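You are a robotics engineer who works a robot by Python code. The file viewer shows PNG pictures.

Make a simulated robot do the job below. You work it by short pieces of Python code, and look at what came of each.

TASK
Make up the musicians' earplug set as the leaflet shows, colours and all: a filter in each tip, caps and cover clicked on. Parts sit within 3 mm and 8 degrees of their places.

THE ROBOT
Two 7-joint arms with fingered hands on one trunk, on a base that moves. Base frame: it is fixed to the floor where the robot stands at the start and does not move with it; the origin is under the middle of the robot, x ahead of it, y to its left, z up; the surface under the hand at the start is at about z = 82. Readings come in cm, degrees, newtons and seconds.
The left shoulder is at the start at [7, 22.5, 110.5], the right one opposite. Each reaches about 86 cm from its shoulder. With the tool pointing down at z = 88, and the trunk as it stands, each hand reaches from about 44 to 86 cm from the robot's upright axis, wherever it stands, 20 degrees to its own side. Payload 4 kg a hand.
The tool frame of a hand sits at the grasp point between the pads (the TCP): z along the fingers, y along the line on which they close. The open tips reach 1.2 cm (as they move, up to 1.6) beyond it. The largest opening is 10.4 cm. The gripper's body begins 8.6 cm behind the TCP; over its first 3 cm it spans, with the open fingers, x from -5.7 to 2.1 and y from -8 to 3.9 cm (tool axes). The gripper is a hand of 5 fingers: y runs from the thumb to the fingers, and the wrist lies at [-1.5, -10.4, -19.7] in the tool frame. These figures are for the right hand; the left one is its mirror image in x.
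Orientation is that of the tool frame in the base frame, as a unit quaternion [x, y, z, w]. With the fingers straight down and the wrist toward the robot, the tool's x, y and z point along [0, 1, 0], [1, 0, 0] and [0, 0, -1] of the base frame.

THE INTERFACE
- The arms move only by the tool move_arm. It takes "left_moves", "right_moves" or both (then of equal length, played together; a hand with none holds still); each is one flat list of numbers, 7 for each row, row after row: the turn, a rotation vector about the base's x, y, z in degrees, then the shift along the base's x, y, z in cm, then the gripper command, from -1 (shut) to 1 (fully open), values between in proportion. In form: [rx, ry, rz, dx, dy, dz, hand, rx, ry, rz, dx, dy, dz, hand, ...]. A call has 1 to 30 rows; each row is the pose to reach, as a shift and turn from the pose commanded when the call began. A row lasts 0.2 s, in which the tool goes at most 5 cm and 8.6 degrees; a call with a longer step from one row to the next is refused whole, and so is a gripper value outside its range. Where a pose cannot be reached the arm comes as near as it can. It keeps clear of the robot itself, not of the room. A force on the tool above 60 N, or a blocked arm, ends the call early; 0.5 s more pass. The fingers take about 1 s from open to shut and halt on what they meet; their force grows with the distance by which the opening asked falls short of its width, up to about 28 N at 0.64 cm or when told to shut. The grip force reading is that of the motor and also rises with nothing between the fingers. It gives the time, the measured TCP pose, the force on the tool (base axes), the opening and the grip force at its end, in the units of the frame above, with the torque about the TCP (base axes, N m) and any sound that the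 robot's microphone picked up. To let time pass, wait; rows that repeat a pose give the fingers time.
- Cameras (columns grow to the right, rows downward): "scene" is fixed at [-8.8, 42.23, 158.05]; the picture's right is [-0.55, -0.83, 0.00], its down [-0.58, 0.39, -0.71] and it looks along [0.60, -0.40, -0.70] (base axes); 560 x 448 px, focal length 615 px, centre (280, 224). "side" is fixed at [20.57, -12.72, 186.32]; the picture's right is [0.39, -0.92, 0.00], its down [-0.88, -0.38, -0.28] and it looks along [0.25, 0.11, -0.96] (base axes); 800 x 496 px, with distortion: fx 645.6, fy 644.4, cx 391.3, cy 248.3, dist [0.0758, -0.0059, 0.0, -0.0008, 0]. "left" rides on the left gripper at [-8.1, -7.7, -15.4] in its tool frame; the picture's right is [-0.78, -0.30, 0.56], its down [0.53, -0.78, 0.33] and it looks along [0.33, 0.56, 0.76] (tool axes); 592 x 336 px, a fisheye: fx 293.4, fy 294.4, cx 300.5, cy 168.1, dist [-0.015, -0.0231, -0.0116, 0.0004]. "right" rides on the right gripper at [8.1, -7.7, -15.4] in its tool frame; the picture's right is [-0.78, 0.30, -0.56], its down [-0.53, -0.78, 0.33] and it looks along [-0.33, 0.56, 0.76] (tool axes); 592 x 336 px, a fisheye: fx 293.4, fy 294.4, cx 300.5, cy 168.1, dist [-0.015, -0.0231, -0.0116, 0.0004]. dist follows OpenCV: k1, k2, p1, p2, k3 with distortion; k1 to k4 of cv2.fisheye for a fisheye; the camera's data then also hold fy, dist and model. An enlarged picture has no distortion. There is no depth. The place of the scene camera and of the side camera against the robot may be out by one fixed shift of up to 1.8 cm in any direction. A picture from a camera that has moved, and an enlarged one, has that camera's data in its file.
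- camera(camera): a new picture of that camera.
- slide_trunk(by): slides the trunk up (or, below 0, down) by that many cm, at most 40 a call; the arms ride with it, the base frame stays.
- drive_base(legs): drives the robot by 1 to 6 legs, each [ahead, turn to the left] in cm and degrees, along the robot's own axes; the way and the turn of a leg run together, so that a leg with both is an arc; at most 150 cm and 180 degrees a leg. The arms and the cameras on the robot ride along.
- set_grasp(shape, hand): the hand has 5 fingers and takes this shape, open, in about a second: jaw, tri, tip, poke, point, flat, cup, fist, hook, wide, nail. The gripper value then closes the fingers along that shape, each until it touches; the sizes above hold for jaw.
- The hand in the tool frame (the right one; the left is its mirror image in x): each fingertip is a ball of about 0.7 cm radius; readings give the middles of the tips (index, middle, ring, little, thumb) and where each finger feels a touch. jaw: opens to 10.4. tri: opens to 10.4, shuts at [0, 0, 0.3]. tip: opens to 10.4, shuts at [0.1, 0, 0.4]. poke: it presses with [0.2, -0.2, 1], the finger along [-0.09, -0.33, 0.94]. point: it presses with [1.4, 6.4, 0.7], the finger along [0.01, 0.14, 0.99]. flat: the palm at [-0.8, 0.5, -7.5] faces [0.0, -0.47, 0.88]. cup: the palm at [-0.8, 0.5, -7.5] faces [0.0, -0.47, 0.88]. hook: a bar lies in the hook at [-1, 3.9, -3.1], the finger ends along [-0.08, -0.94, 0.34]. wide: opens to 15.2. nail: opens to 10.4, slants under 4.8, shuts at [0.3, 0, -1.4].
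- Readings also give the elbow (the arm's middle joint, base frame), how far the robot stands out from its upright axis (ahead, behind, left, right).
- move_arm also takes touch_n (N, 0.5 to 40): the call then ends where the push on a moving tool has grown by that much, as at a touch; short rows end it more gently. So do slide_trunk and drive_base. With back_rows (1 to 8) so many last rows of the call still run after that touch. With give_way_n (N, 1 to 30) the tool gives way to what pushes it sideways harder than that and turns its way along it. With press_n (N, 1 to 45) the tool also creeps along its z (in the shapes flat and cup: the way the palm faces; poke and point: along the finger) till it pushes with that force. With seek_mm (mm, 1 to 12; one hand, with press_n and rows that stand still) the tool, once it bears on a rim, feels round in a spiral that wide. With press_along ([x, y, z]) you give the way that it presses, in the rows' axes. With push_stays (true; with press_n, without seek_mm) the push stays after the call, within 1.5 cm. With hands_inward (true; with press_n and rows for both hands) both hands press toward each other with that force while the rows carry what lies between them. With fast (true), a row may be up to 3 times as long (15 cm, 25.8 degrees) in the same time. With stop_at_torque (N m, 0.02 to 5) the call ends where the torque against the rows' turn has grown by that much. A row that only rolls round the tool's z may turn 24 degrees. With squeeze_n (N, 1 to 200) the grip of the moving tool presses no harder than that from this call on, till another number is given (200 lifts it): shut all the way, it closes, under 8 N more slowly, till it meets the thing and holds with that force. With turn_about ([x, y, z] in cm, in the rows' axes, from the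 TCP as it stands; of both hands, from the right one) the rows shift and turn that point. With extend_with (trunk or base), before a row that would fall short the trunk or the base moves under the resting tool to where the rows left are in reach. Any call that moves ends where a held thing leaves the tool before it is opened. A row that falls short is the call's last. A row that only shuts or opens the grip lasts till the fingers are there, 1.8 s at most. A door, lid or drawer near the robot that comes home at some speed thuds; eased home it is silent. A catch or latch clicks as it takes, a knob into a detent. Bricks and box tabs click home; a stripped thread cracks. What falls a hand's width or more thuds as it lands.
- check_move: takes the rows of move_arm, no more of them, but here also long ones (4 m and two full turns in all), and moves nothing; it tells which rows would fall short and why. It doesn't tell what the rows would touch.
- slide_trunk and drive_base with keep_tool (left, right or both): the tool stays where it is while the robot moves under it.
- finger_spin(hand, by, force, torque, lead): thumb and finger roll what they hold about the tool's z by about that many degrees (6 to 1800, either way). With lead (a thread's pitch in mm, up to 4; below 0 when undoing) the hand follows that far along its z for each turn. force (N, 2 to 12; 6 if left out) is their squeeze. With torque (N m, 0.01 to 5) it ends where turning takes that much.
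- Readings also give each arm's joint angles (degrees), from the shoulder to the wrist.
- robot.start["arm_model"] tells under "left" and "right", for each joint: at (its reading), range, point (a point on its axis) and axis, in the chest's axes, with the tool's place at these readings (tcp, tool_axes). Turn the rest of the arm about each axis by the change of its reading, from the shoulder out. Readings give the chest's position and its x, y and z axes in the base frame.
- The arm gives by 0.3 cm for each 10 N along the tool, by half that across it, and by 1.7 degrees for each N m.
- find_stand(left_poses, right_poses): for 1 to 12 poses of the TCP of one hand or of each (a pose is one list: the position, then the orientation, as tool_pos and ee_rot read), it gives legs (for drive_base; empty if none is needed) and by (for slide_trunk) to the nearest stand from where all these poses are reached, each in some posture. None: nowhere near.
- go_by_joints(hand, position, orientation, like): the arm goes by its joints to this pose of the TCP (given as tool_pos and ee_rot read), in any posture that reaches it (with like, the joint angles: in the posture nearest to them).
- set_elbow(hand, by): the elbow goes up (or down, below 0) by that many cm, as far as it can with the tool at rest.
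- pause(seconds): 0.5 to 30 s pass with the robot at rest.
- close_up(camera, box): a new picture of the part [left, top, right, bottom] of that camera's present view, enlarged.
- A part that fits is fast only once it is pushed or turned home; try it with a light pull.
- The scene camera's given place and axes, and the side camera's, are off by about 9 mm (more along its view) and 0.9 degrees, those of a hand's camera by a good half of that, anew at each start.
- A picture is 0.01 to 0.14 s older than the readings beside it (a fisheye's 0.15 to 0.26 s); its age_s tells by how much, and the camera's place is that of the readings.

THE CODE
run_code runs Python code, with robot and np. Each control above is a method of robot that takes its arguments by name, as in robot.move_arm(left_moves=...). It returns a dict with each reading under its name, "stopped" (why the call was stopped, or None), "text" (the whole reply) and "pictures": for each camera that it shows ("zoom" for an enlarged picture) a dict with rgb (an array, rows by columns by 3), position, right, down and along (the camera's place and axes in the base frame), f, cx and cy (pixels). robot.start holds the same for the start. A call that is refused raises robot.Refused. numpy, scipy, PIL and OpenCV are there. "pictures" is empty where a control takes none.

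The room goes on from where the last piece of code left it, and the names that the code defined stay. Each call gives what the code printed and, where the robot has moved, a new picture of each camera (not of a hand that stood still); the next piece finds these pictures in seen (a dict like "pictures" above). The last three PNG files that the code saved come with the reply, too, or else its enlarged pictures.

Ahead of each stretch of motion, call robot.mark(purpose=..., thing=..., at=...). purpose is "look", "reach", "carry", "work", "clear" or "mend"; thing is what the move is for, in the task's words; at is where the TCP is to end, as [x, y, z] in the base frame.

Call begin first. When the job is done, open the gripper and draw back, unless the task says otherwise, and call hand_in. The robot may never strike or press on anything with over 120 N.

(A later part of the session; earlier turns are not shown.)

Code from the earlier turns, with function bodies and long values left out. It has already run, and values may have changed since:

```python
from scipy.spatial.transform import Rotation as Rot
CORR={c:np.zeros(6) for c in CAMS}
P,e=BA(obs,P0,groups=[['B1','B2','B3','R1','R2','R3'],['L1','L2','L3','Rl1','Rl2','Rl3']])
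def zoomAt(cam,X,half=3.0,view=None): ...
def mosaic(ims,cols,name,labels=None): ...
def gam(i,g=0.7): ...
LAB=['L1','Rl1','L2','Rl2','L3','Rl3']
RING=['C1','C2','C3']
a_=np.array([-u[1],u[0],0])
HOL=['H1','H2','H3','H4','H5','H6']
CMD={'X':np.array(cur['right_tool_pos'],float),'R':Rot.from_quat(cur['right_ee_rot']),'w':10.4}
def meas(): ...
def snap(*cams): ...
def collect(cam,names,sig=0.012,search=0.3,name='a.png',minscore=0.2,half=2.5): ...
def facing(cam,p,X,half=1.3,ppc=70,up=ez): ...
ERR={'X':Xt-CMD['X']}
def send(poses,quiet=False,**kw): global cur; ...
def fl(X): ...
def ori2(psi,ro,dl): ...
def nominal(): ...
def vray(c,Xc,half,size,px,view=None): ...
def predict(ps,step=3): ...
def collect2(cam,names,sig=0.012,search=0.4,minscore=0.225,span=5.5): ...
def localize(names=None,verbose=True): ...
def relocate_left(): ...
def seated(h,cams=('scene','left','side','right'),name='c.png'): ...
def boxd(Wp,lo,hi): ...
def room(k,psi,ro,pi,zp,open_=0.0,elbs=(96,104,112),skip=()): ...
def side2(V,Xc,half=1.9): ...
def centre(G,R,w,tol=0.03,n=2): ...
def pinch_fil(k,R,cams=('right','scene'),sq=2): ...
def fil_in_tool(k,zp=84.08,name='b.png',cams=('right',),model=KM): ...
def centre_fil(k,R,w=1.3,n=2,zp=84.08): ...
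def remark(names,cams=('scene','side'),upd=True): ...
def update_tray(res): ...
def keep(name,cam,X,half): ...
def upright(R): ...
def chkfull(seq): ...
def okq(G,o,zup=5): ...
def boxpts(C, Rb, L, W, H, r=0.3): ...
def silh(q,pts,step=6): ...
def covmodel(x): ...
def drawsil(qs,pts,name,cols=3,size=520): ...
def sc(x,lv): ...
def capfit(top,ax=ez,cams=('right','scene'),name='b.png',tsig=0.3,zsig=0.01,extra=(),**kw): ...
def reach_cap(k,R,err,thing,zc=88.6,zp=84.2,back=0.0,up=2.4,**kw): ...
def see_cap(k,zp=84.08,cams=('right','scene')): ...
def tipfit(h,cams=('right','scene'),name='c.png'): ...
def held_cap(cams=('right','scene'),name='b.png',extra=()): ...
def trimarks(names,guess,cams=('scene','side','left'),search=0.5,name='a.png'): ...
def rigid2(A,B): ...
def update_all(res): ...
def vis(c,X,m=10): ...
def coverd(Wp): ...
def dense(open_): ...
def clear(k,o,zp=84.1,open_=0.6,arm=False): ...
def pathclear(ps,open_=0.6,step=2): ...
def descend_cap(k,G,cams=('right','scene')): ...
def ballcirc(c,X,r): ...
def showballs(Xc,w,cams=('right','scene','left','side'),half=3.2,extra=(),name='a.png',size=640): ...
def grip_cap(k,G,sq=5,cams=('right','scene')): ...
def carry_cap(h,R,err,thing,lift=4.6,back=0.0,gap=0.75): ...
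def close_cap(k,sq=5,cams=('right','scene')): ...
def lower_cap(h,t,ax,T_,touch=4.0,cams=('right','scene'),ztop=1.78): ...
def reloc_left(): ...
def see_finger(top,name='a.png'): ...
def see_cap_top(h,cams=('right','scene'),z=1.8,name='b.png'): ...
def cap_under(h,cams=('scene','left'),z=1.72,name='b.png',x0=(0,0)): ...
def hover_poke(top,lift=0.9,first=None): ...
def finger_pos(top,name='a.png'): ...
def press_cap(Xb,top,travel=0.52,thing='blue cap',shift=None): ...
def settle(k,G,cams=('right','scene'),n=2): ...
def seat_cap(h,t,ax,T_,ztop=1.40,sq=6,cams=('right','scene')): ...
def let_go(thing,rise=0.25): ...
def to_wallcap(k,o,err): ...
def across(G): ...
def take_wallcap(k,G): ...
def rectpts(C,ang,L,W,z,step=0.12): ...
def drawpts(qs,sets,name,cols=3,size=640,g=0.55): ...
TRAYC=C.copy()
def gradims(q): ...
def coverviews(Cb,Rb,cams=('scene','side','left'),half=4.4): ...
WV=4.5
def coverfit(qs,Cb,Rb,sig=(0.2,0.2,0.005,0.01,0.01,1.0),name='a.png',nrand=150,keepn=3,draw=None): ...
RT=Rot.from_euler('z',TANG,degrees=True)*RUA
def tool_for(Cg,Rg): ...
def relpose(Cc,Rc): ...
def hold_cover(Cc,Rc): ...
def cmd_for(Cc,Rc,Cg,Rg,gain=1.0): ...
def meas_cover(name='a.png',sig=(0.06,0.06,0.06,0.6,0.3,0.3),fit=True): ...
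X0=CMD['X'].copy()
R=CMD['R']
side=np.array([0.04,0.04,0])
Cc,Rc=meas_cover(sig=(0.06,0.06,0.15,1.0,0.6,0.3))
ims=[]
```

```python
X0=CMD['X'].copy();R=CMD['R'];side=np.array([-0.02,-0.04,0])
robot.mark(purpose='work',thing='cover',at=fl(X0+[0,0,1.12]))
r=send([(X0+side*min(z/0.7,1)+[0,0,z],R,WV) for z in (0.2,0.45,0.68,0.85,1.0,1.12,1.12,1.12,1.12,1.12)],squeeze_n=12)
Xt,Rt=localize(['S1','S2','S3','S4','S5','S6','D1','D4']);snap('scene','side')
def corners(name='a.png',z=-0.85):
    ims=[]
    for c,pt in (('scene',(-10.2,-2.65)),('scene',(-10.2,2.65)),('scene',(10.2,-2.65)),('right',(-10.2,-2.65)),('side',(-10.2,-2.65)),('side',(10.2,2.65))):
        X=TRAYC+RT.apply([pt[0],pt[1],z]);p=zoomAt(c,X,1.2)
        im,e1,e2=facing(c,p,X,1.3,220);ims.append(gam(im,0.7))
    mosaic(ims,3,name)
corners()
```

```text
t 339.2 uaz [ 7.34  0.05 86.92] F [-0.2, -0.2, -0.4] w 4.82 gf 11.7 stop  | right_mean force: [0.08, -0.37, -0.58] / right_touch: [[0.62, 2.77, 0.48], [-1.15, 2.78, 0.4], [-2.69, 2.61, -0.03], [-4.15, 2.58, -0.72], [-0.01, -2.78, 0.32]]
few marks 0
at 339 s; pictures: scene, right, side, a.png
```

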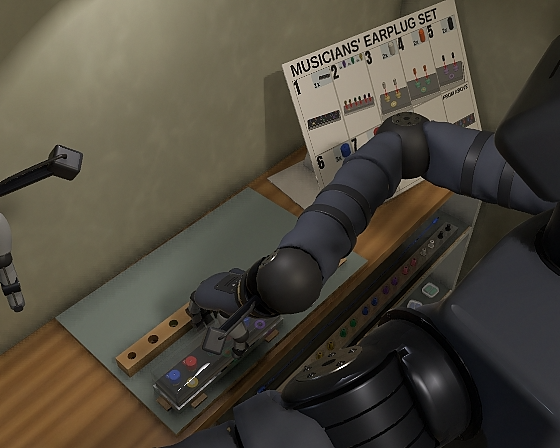

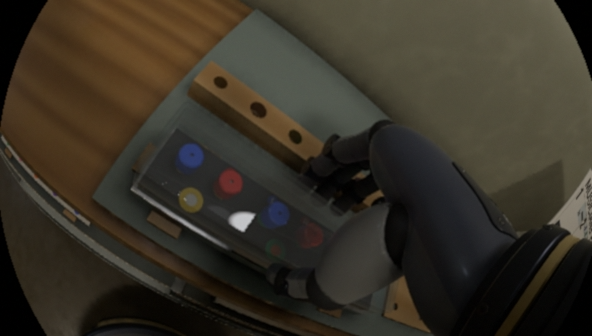

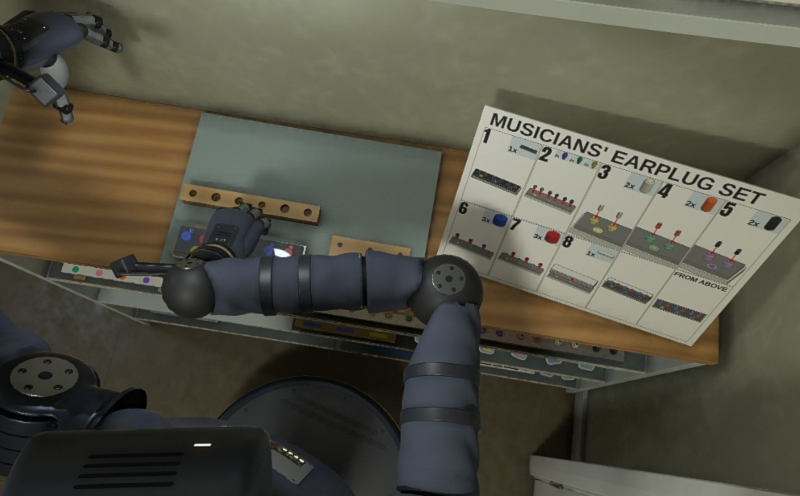

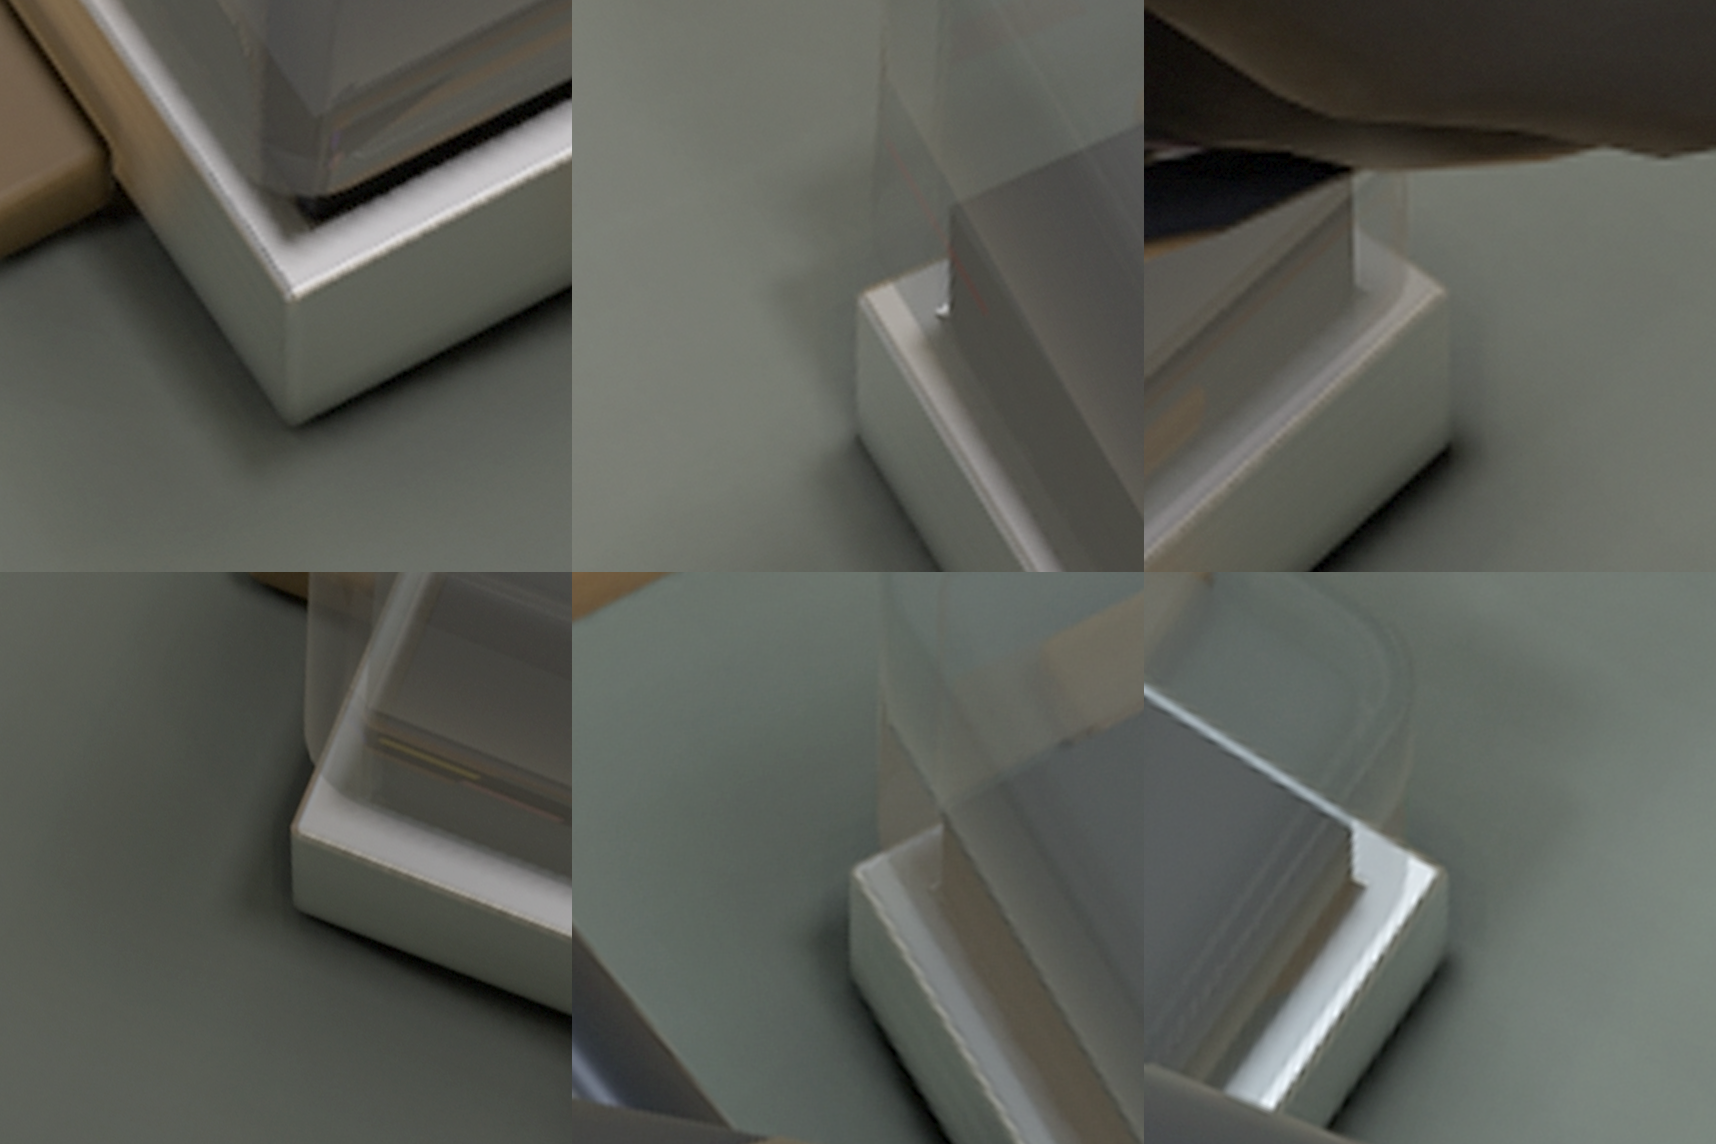

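```python
ERR['X']=np.array([0.07,-0.02,-0.22]);X0=CMD['X'].copy();R=CMD['R'];WV2=3.9
robot.mark(purpose='mend',thing='cover',at=fl(X0+[0,0,0.9]))
r=send([(X0+[0,0,z],R,w) for z,w in ((0.2,WV),(0.5,WV),(0.78,WV),(0.9,WV),(0.9,WV2),(0.9,WV2),(0.9,WV2),(0.9,WV2))],squeeze_n=22)
Cc,Rc=meas_cover(sig=(0.08,0.08,0.12,1.0,0.5,0.5))
res=remark(['L1','Rl1','C1','C2','C3','Rl3','L3'])
```

```text
t 341.2 uaz [ 7.4   0.18 87.7 ] F [-0.4, -0.3, -0.7] w 4.54 gf 22.2 stop  | right_mean force: [-0.14, 0.03, -0.83] / right_touch: [[0.59, 2.76, 0.39], [-1.08, 2.55, 0.36], [-2.8, 2.56, 0.05], [-4.19, 2.61, -0.77], [0.02, -2.64, 0.34]]
marks 4/4 true-cmd [ 0.08  0.01 -0.23] [ 0.06  0.07 -0.12] []
cover - tray (along, across, bottom over insert) [-0.03  0.04  0.31] tilt x,y, yaw [ 0.88 -0.07 -0.51] left end [-0.03  0.13  0.3 ] right end [-0.03 -0.04  0.32]
shift [ 0.01  0.03 -0.04  0.38  0.25 -0.38] score [np.float64(0.7), np.float64(0.69)]
cover - tray (along, across, bottom over insert) [-0.02  0.07  0.26] tilt x,y, yaw [ 1.26  0.19 -0.89] left end [-0.02  0.22  0.3 ] right end [-0.03 -0.09  0.23]
C3 [[-0.014, -0.061]]
at 341 s; pictures: scene, right, side, a.png
```

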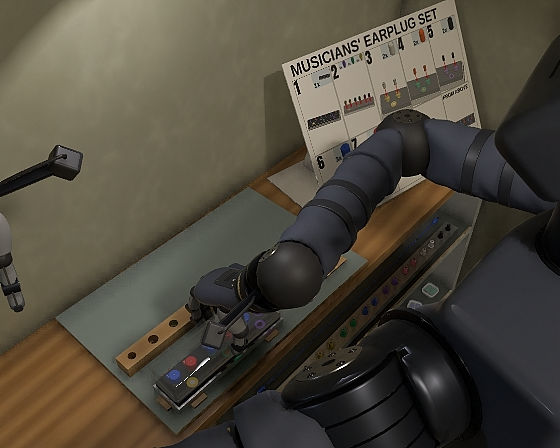

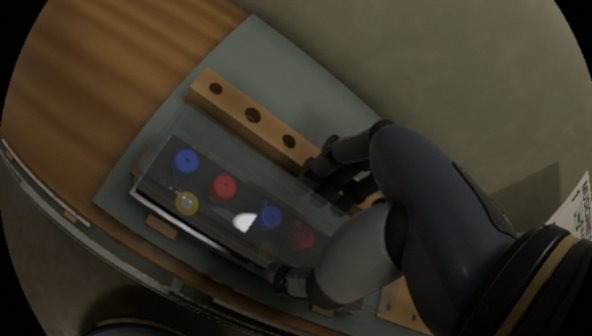

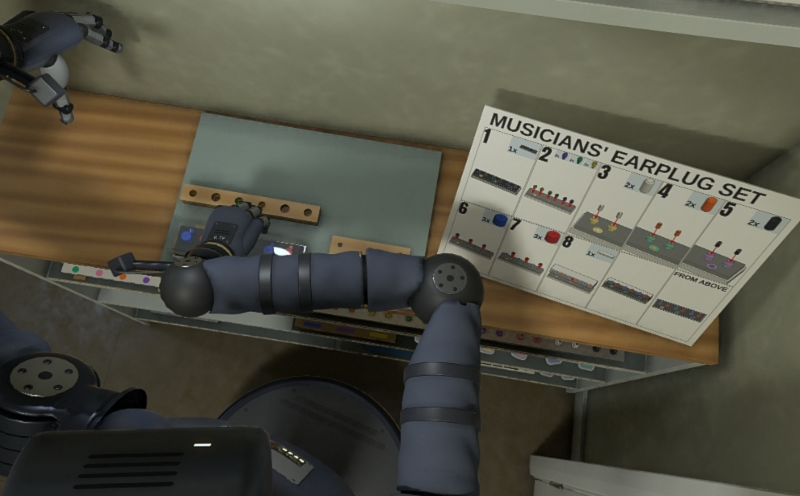

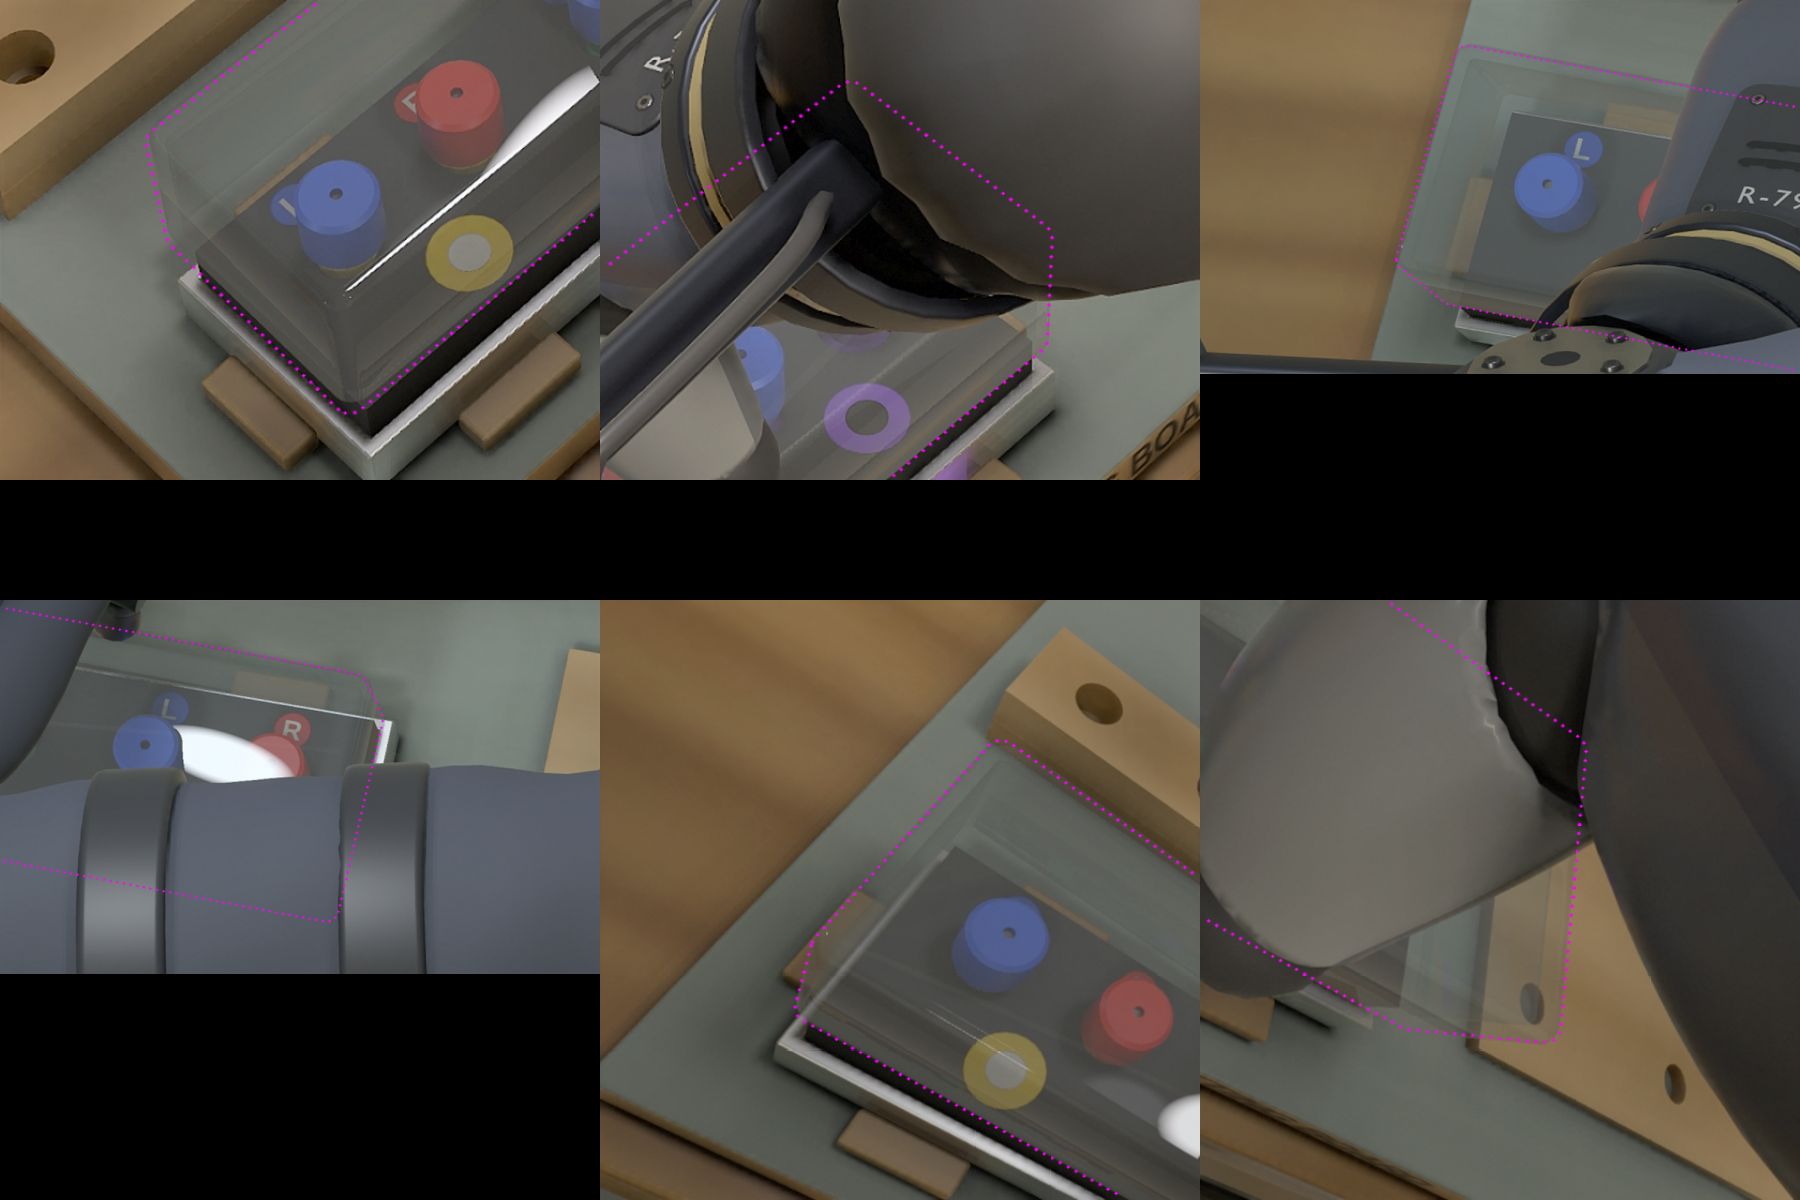

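```python
def tray_now():
    A=[];B=[]
    for c in ('scene','side'):
        for o in collect(c,['L1','Rl1','C1','L2','Rl2','C2','L3','Rl3','C3'],search=0.15,name=None,minscore=0.17):
            cc_=CORR[c];d=o['R']@Rot.from_rotvec(cc_[3:]).apply(o['d']);t0=o['t']+o['R']@cc_[:3];z=P[o['name']][2];X=t0+d*(z-t0[2])/d[2]
            print(c,o['name'],round(o['s'],2),np.round(RT.inv().apply(X-P[o['name']])[:2],3))
tray_now()
```

```text
scene C1 0.26 [ 0.05 -0.01]
scene C3 0.27 [ 0.06 -0.03]
side L1 0.22 [ 0.04 -0.02]
side Rl3 0.17 [ 0.03 -0.03]
at 341 s; pictures: 2998_zoom.png, 2999_zoom.png, 3000_zoom.png
```

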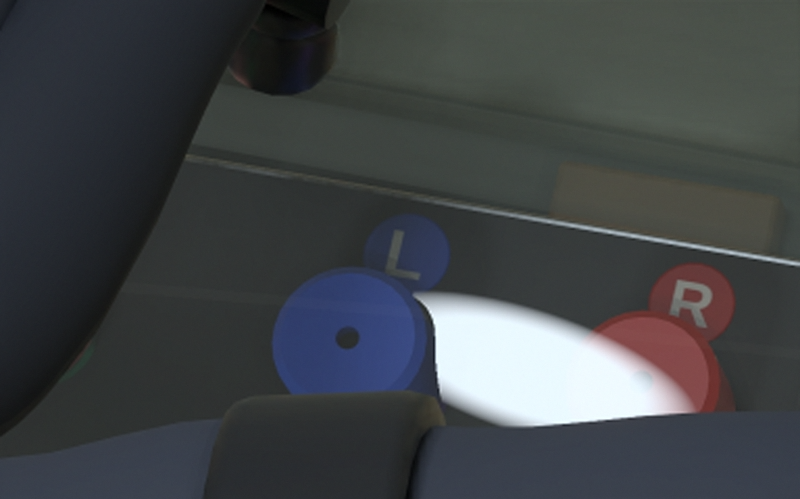

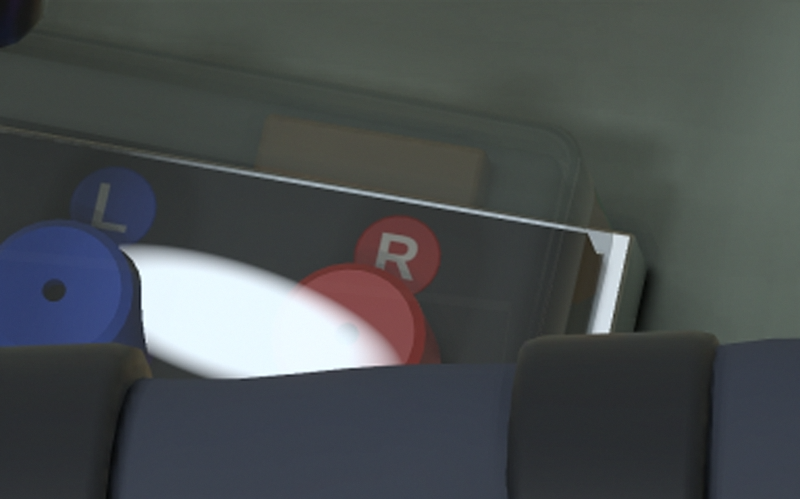

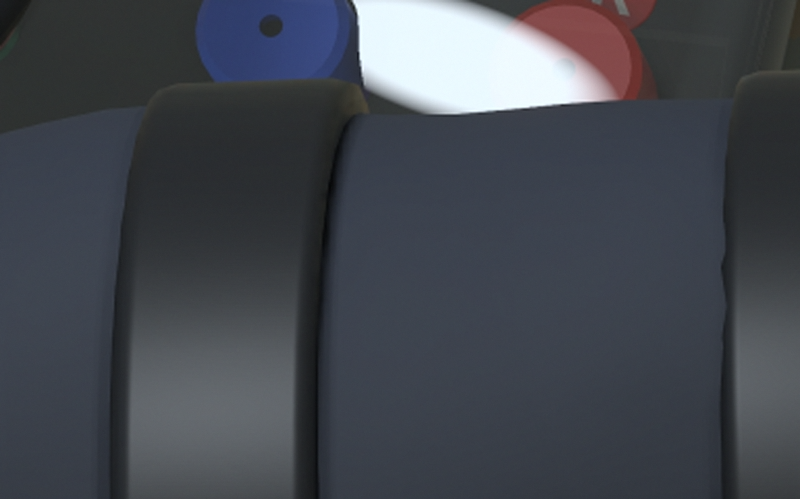

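```python
dT=RT.apply([0.045,-0.022,0]);TRAYC=TRAYC+dT
for k in LAB+RING+HOL: P[k]=P[k]+dT
hold_cover(Cc,Rc)
X1,R1c=cmd_for(Cc,Rc,TRAYC+[0,0,0.22],RT,gain=0.9)
robot.mark(purpose='work',thing='cover',at=fl(X1-[0,0,1.2]))
send([(X1,R1c,WV2)]*5)
Cc,Rc=meas_cover()
```

```text
t 342.4 uaz [ 7.63  0.17 87.7 ] F [-1.2, -0.1, -1.1] w 4.44 gf 22.2 stop  | right_mean force: [0.12, 0.36, -0.98] / right_touch: [[0.63, 2.65, 0.4], [-1.12, 2.71, 0.42], [-2.87, 2.64, 0.02], [-4.21, 2.62, -0.7], [0.03, -2.67, 0.26]]
marks 4/4 true-cmd [ 0.06 -0.07 -0.19] [0.09 0.05 0.1 ] []
cover - tray (along, across, bottom over insert) [ 0.08 -0.04  0.27] tilt x,y, yaw [0.15 0.04 0.14] left end [ 0.08 -0.07  0.27] right end [ 0.08 -0.02  0.26]
shift [-0.04  0.05 -0.03 -0.19  0.22 -0.22] score [np.float64(0.68), np.float64(0.69)]
cover - tray (along, across, bottom over insert) [0.03 0.01 0.23] tilt x,y, yaw [-0.05  0.26 -0.08] left end [0.03 0.02 0.28] right end [ 0.03 -0.    0.19]
at 342 s; pictures: scene, side, a.png
```

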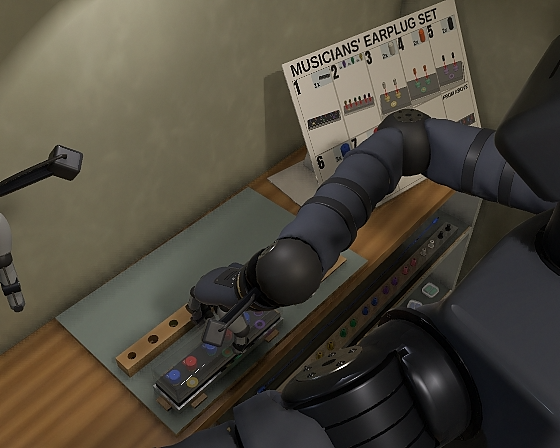

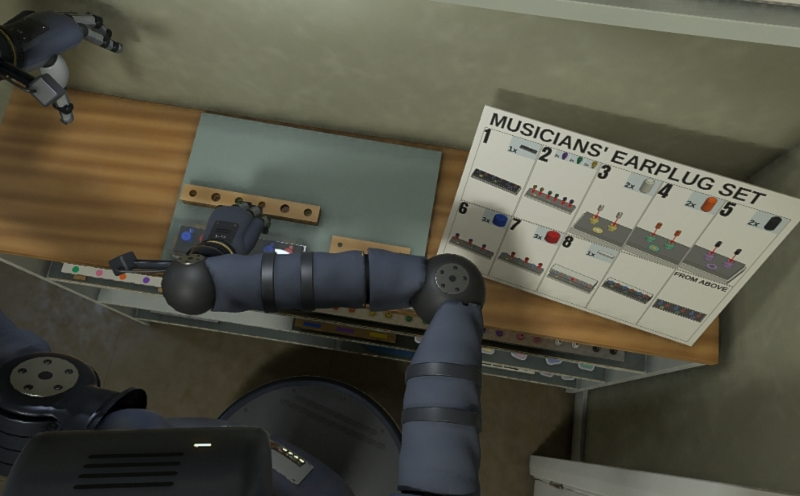

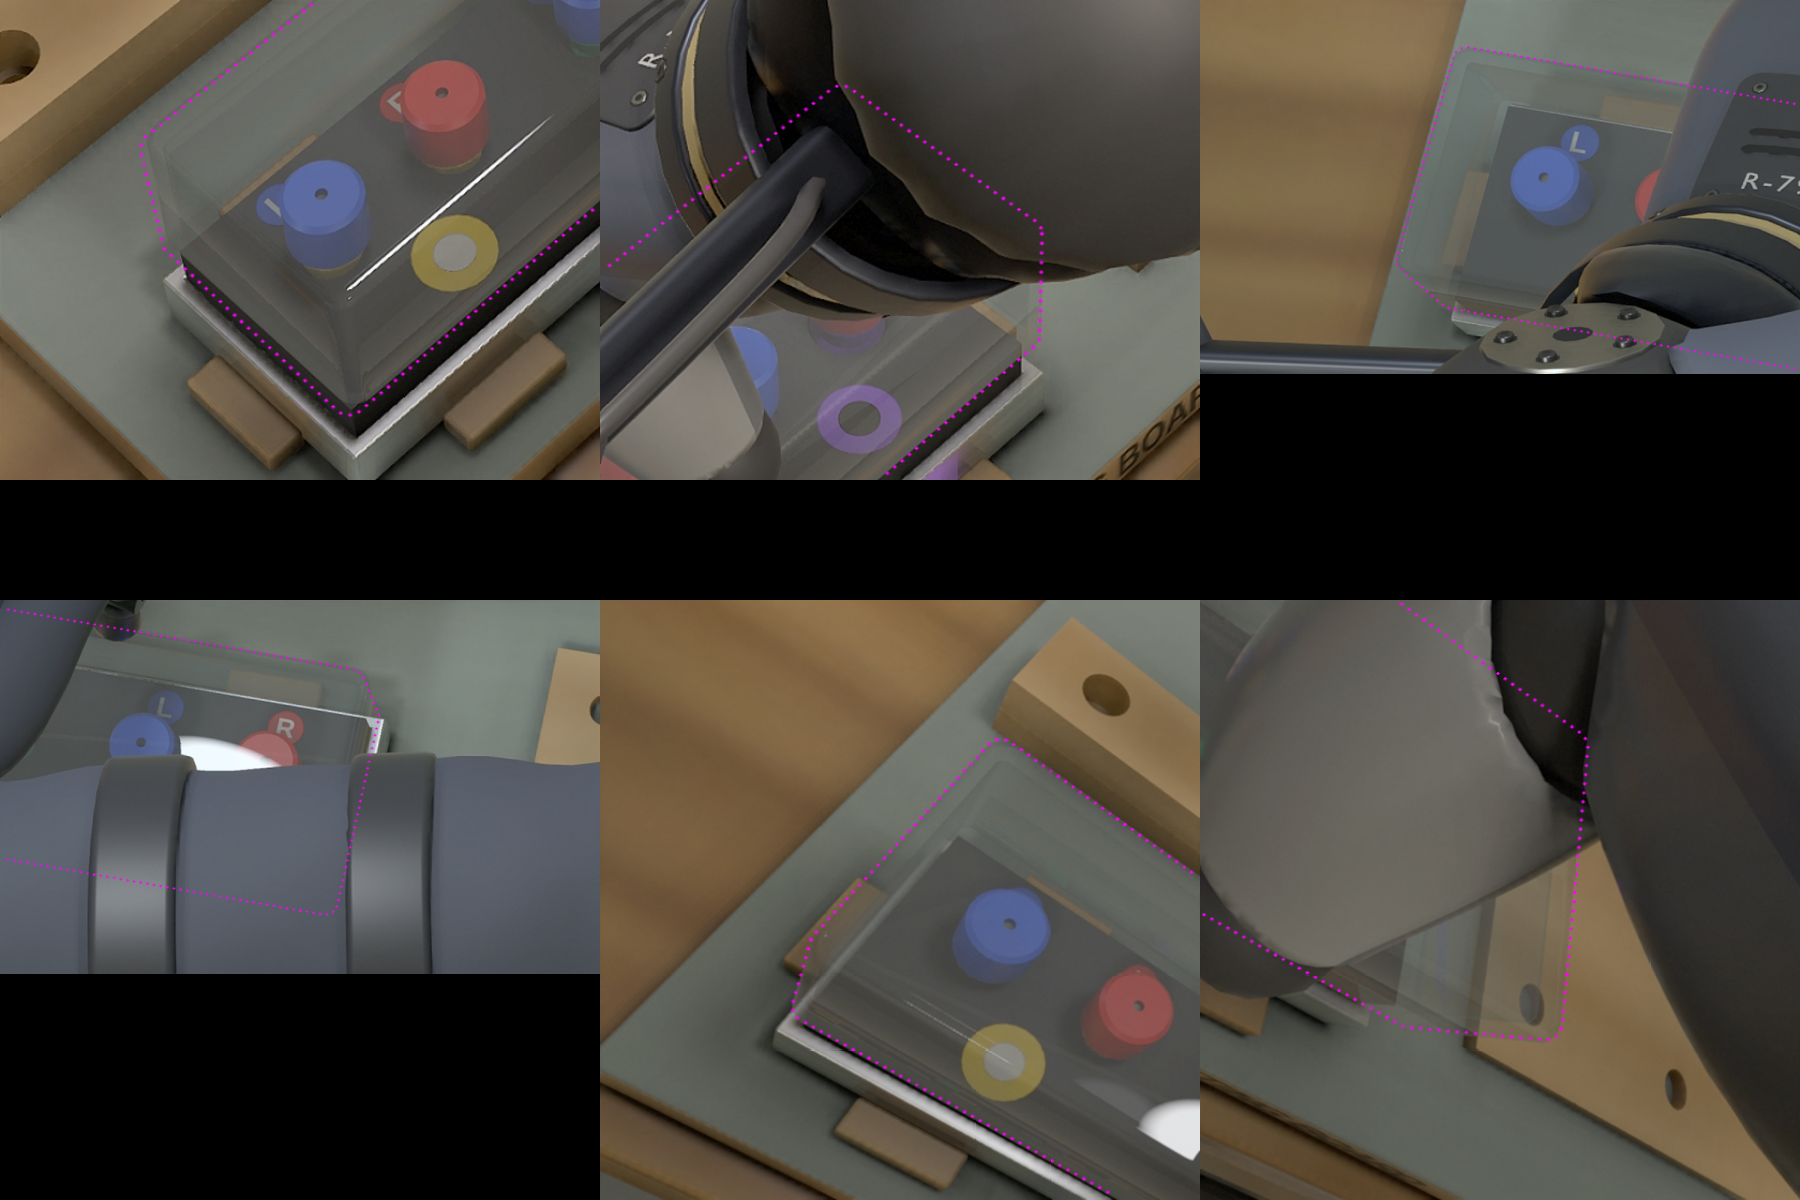

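```python
hold_cover(Cc,Rc)
Cg=Cc+0.7*(TRAYC-Cc);Cg[2]=Cc[2]
X1,R1c=cmd_for(Cc,Rc,Cg,RT,gain=0.5)
ps=[(X1-[0,0,z],R1c,WV2) for z in (0.08,0.2,0.33,0.5,0.7,0.9,1.08,1.22,1.22,1.22,1.22)]
r=send(ps,touch_n=6)
Cc,Rc=meas_cover(sig=(0.06,0.06,0.12,1.0,0.8,0.3),name='b.png');corners()
```

```text
t 344.7 uaz [ 7.41  0.17 86.68] F [-0.8, 0.2, 2.6] w 4.43 gf 22.1 stop  | right_mean force: [-0.15, -0.28, 2.87] / right_touch: [[0.67, 2.73, 0.4], [-1.11, 2.67, 0.37], [-2.75, 2.55, -0.03], [-4.16, 2.61, -0.85], [0.07, -2.67, 0.32]]
marks 5/5 true-cmd [ 0.08  0.02 -0.07] [0.23 0.02 0.05] []
cover - tray (along, across, bottom over insert) [-0.08  0.04 -0.87] tilt x,y, yaw [ 0.04  0.26 -0.1 ] left end [-0.08  0.06 -0.82] right end [-0.08  0.03 -0.91]
shift [ 0.04 -0.04  0.02 -0.02  0.03  0.08] score [np.float64(0.7), np.float64(0.71)]
cover - tray (along, across, bottom over insert) [-0.04  0.   -0.85] tilt x,y, yaw [ 0.02  0.29 -0.02] left end [-0.04  0.01 -0.8 ] right end [-0.04 -0.   -0.9 ]
at 345 s; pictures: scene, right, side, b.png, a.png
```

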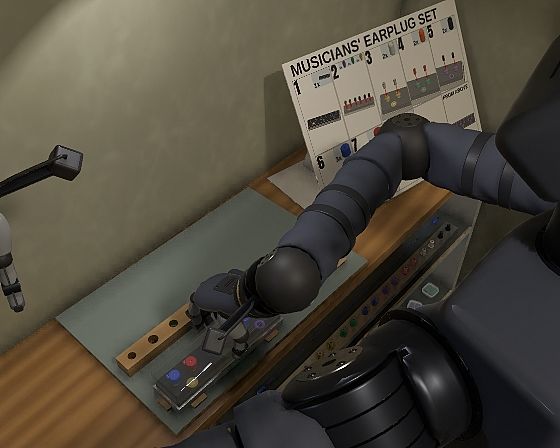

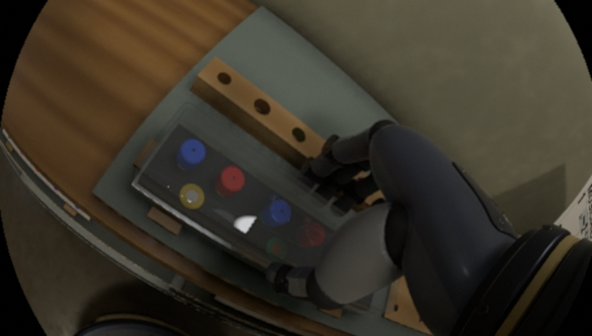

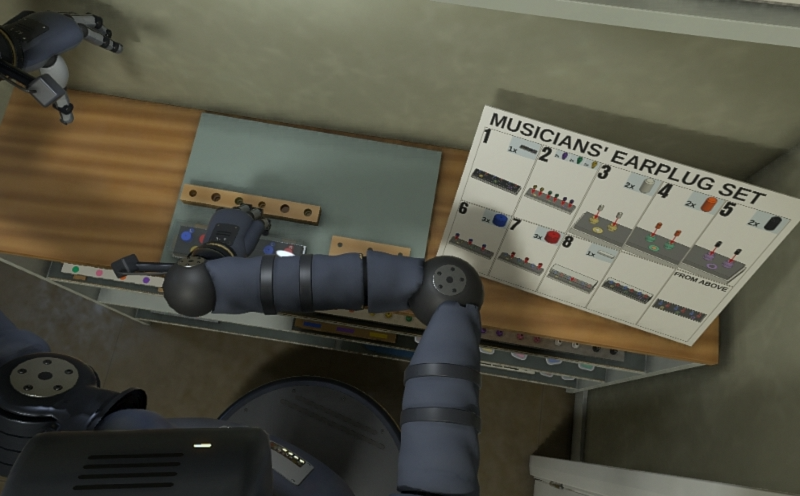

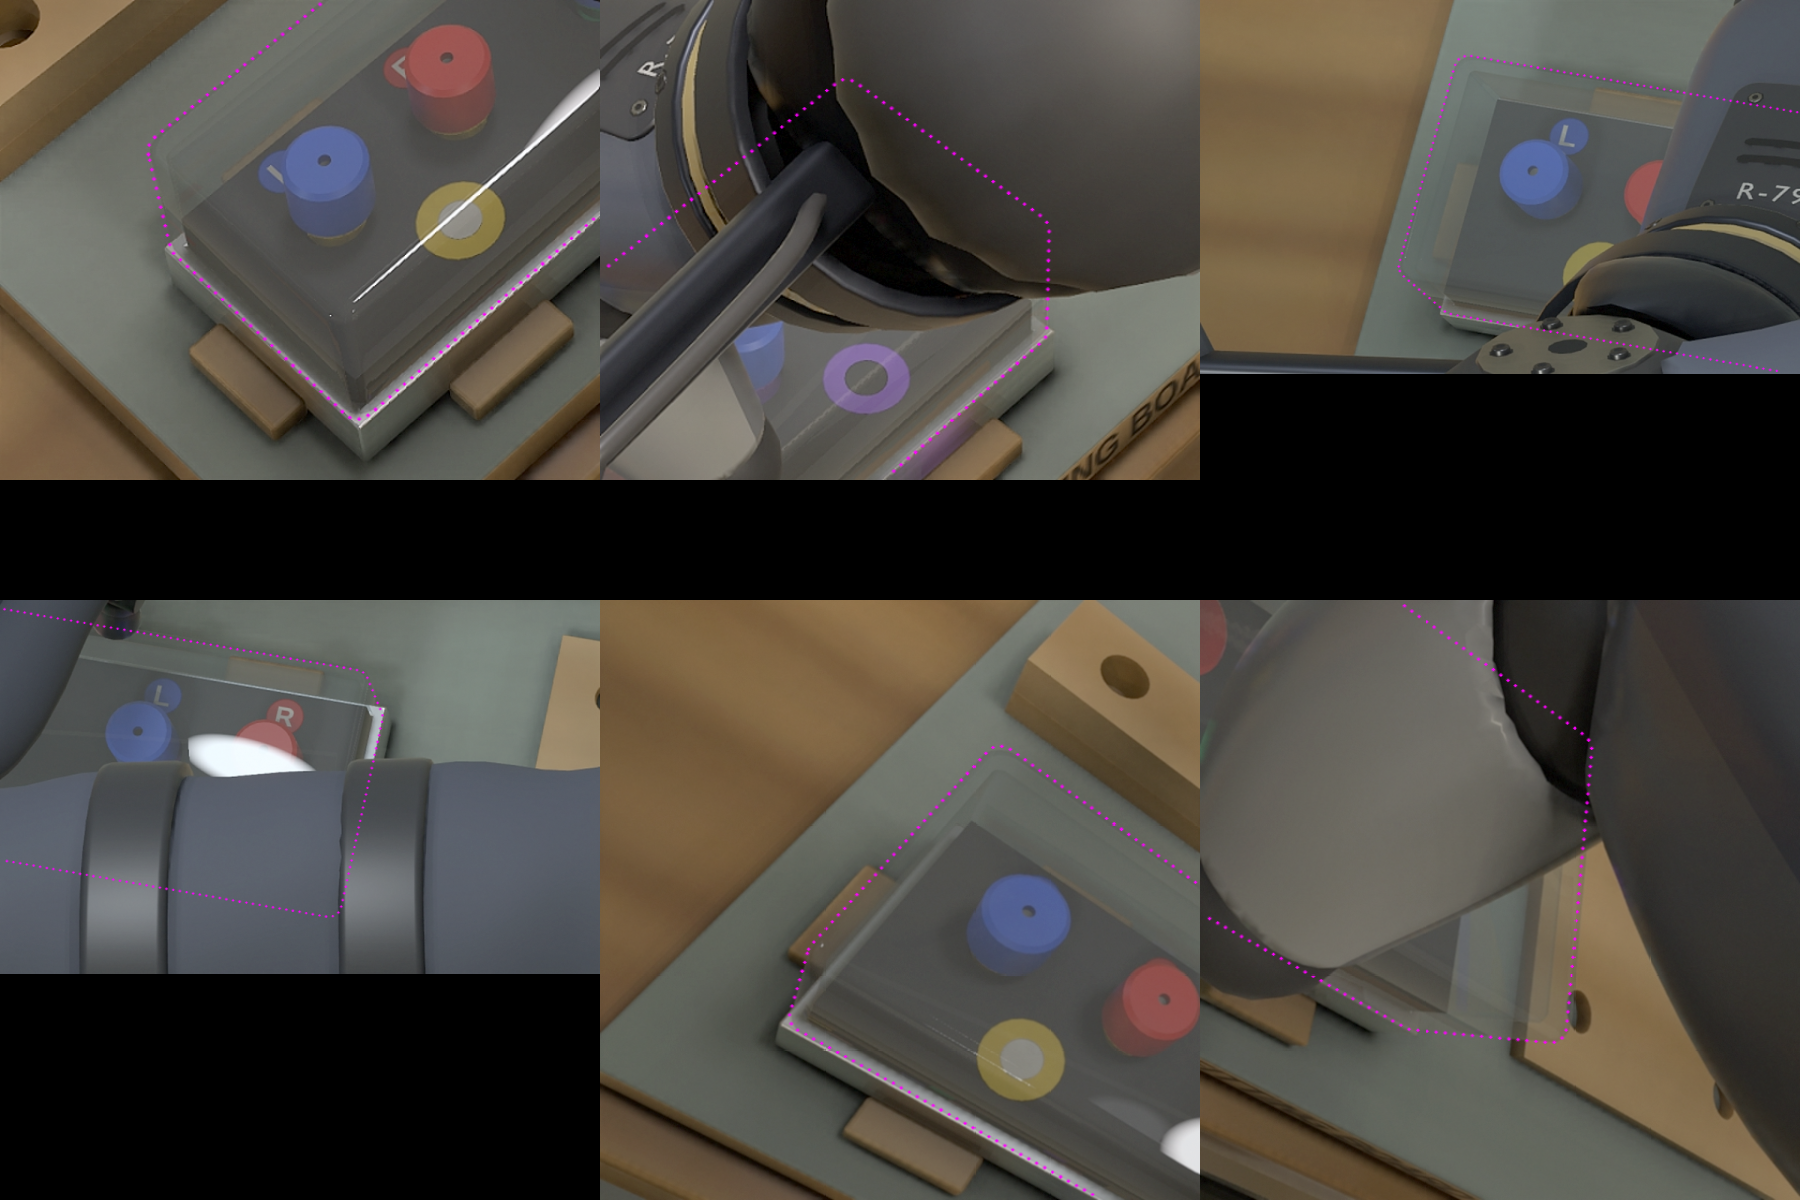

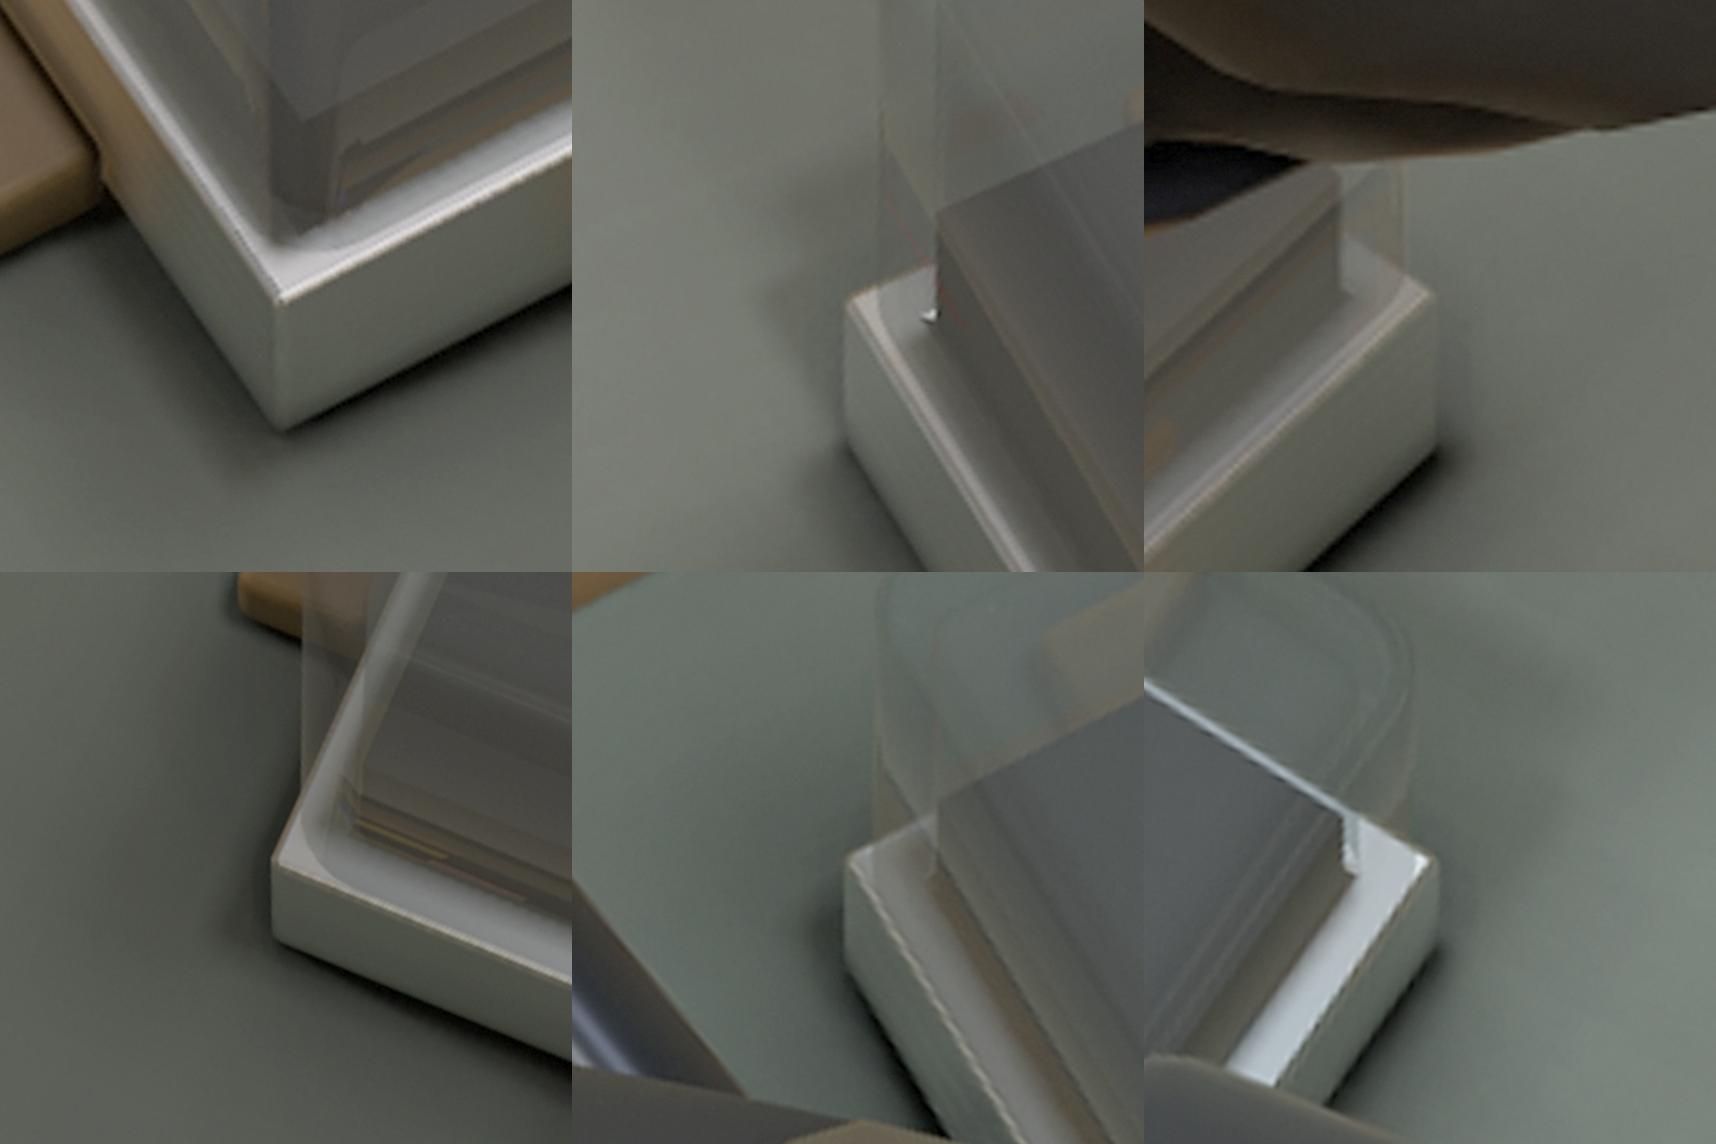

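```python
hold_cover(Cc,Rc);X0=CMD['X'].copy();R=CMD['R']
r=send([(X0-[0,0,z],R,WV2) for z in (0.15,0.3,0.45,0.58,0.7,0.82,0.93,1.02,1.02,1.02,1.02,1.02)],touch_n=26)
ERR['X']=ERR['X']+[0,0,0.8]
Cc,Rc=meas_cover(sig=(0.06,0.06,0.15,1.0,0.6,0.3),name='b.png');corners()
```

```text
t 347.3 uaz [ 7.47  0.03 86.51] F [0.9, -0.6, 18.7] w 4.42 gf 21.9 stop  | right_mean force: [0.46, -0.03, 18.94] / right_touch: [[0.69, 2.71, 0.39], [-1.1, 2.67, 0.4], [-2.76, 2.61, 0.03], [-4.18, 2.62, -0.85], [0.09, -2.6, 0.25]] / heard: snap
marks 5/5 true-cmd [0.08 0.03 0.77] [ 0.46 -0.09  0.08] []
cover - tray (along, across, bottom over insert) [-0.06  0.01 -1.04] tilt x,y, yaw [0.18 0.48 0.02] left end [-0.06  0.01 -0.95] right end [-0.06  0.02 -1.12]
shift [-0.02 -0.03  0.07  0.06 -0.36  0.28] score [np.float64(0.73), np.float64(0.73)]
cover - tray (along, across, bottom over insert) [-0.07 -0.02 -0.97] tilt x,y, yaw [0.24 0.12 0.3 ] left end [-0.07 -0.07 -0.95] right end [-0.07  0.04 -0.99]
at 347 s; pictures: scene, side, b.png, a.png
```

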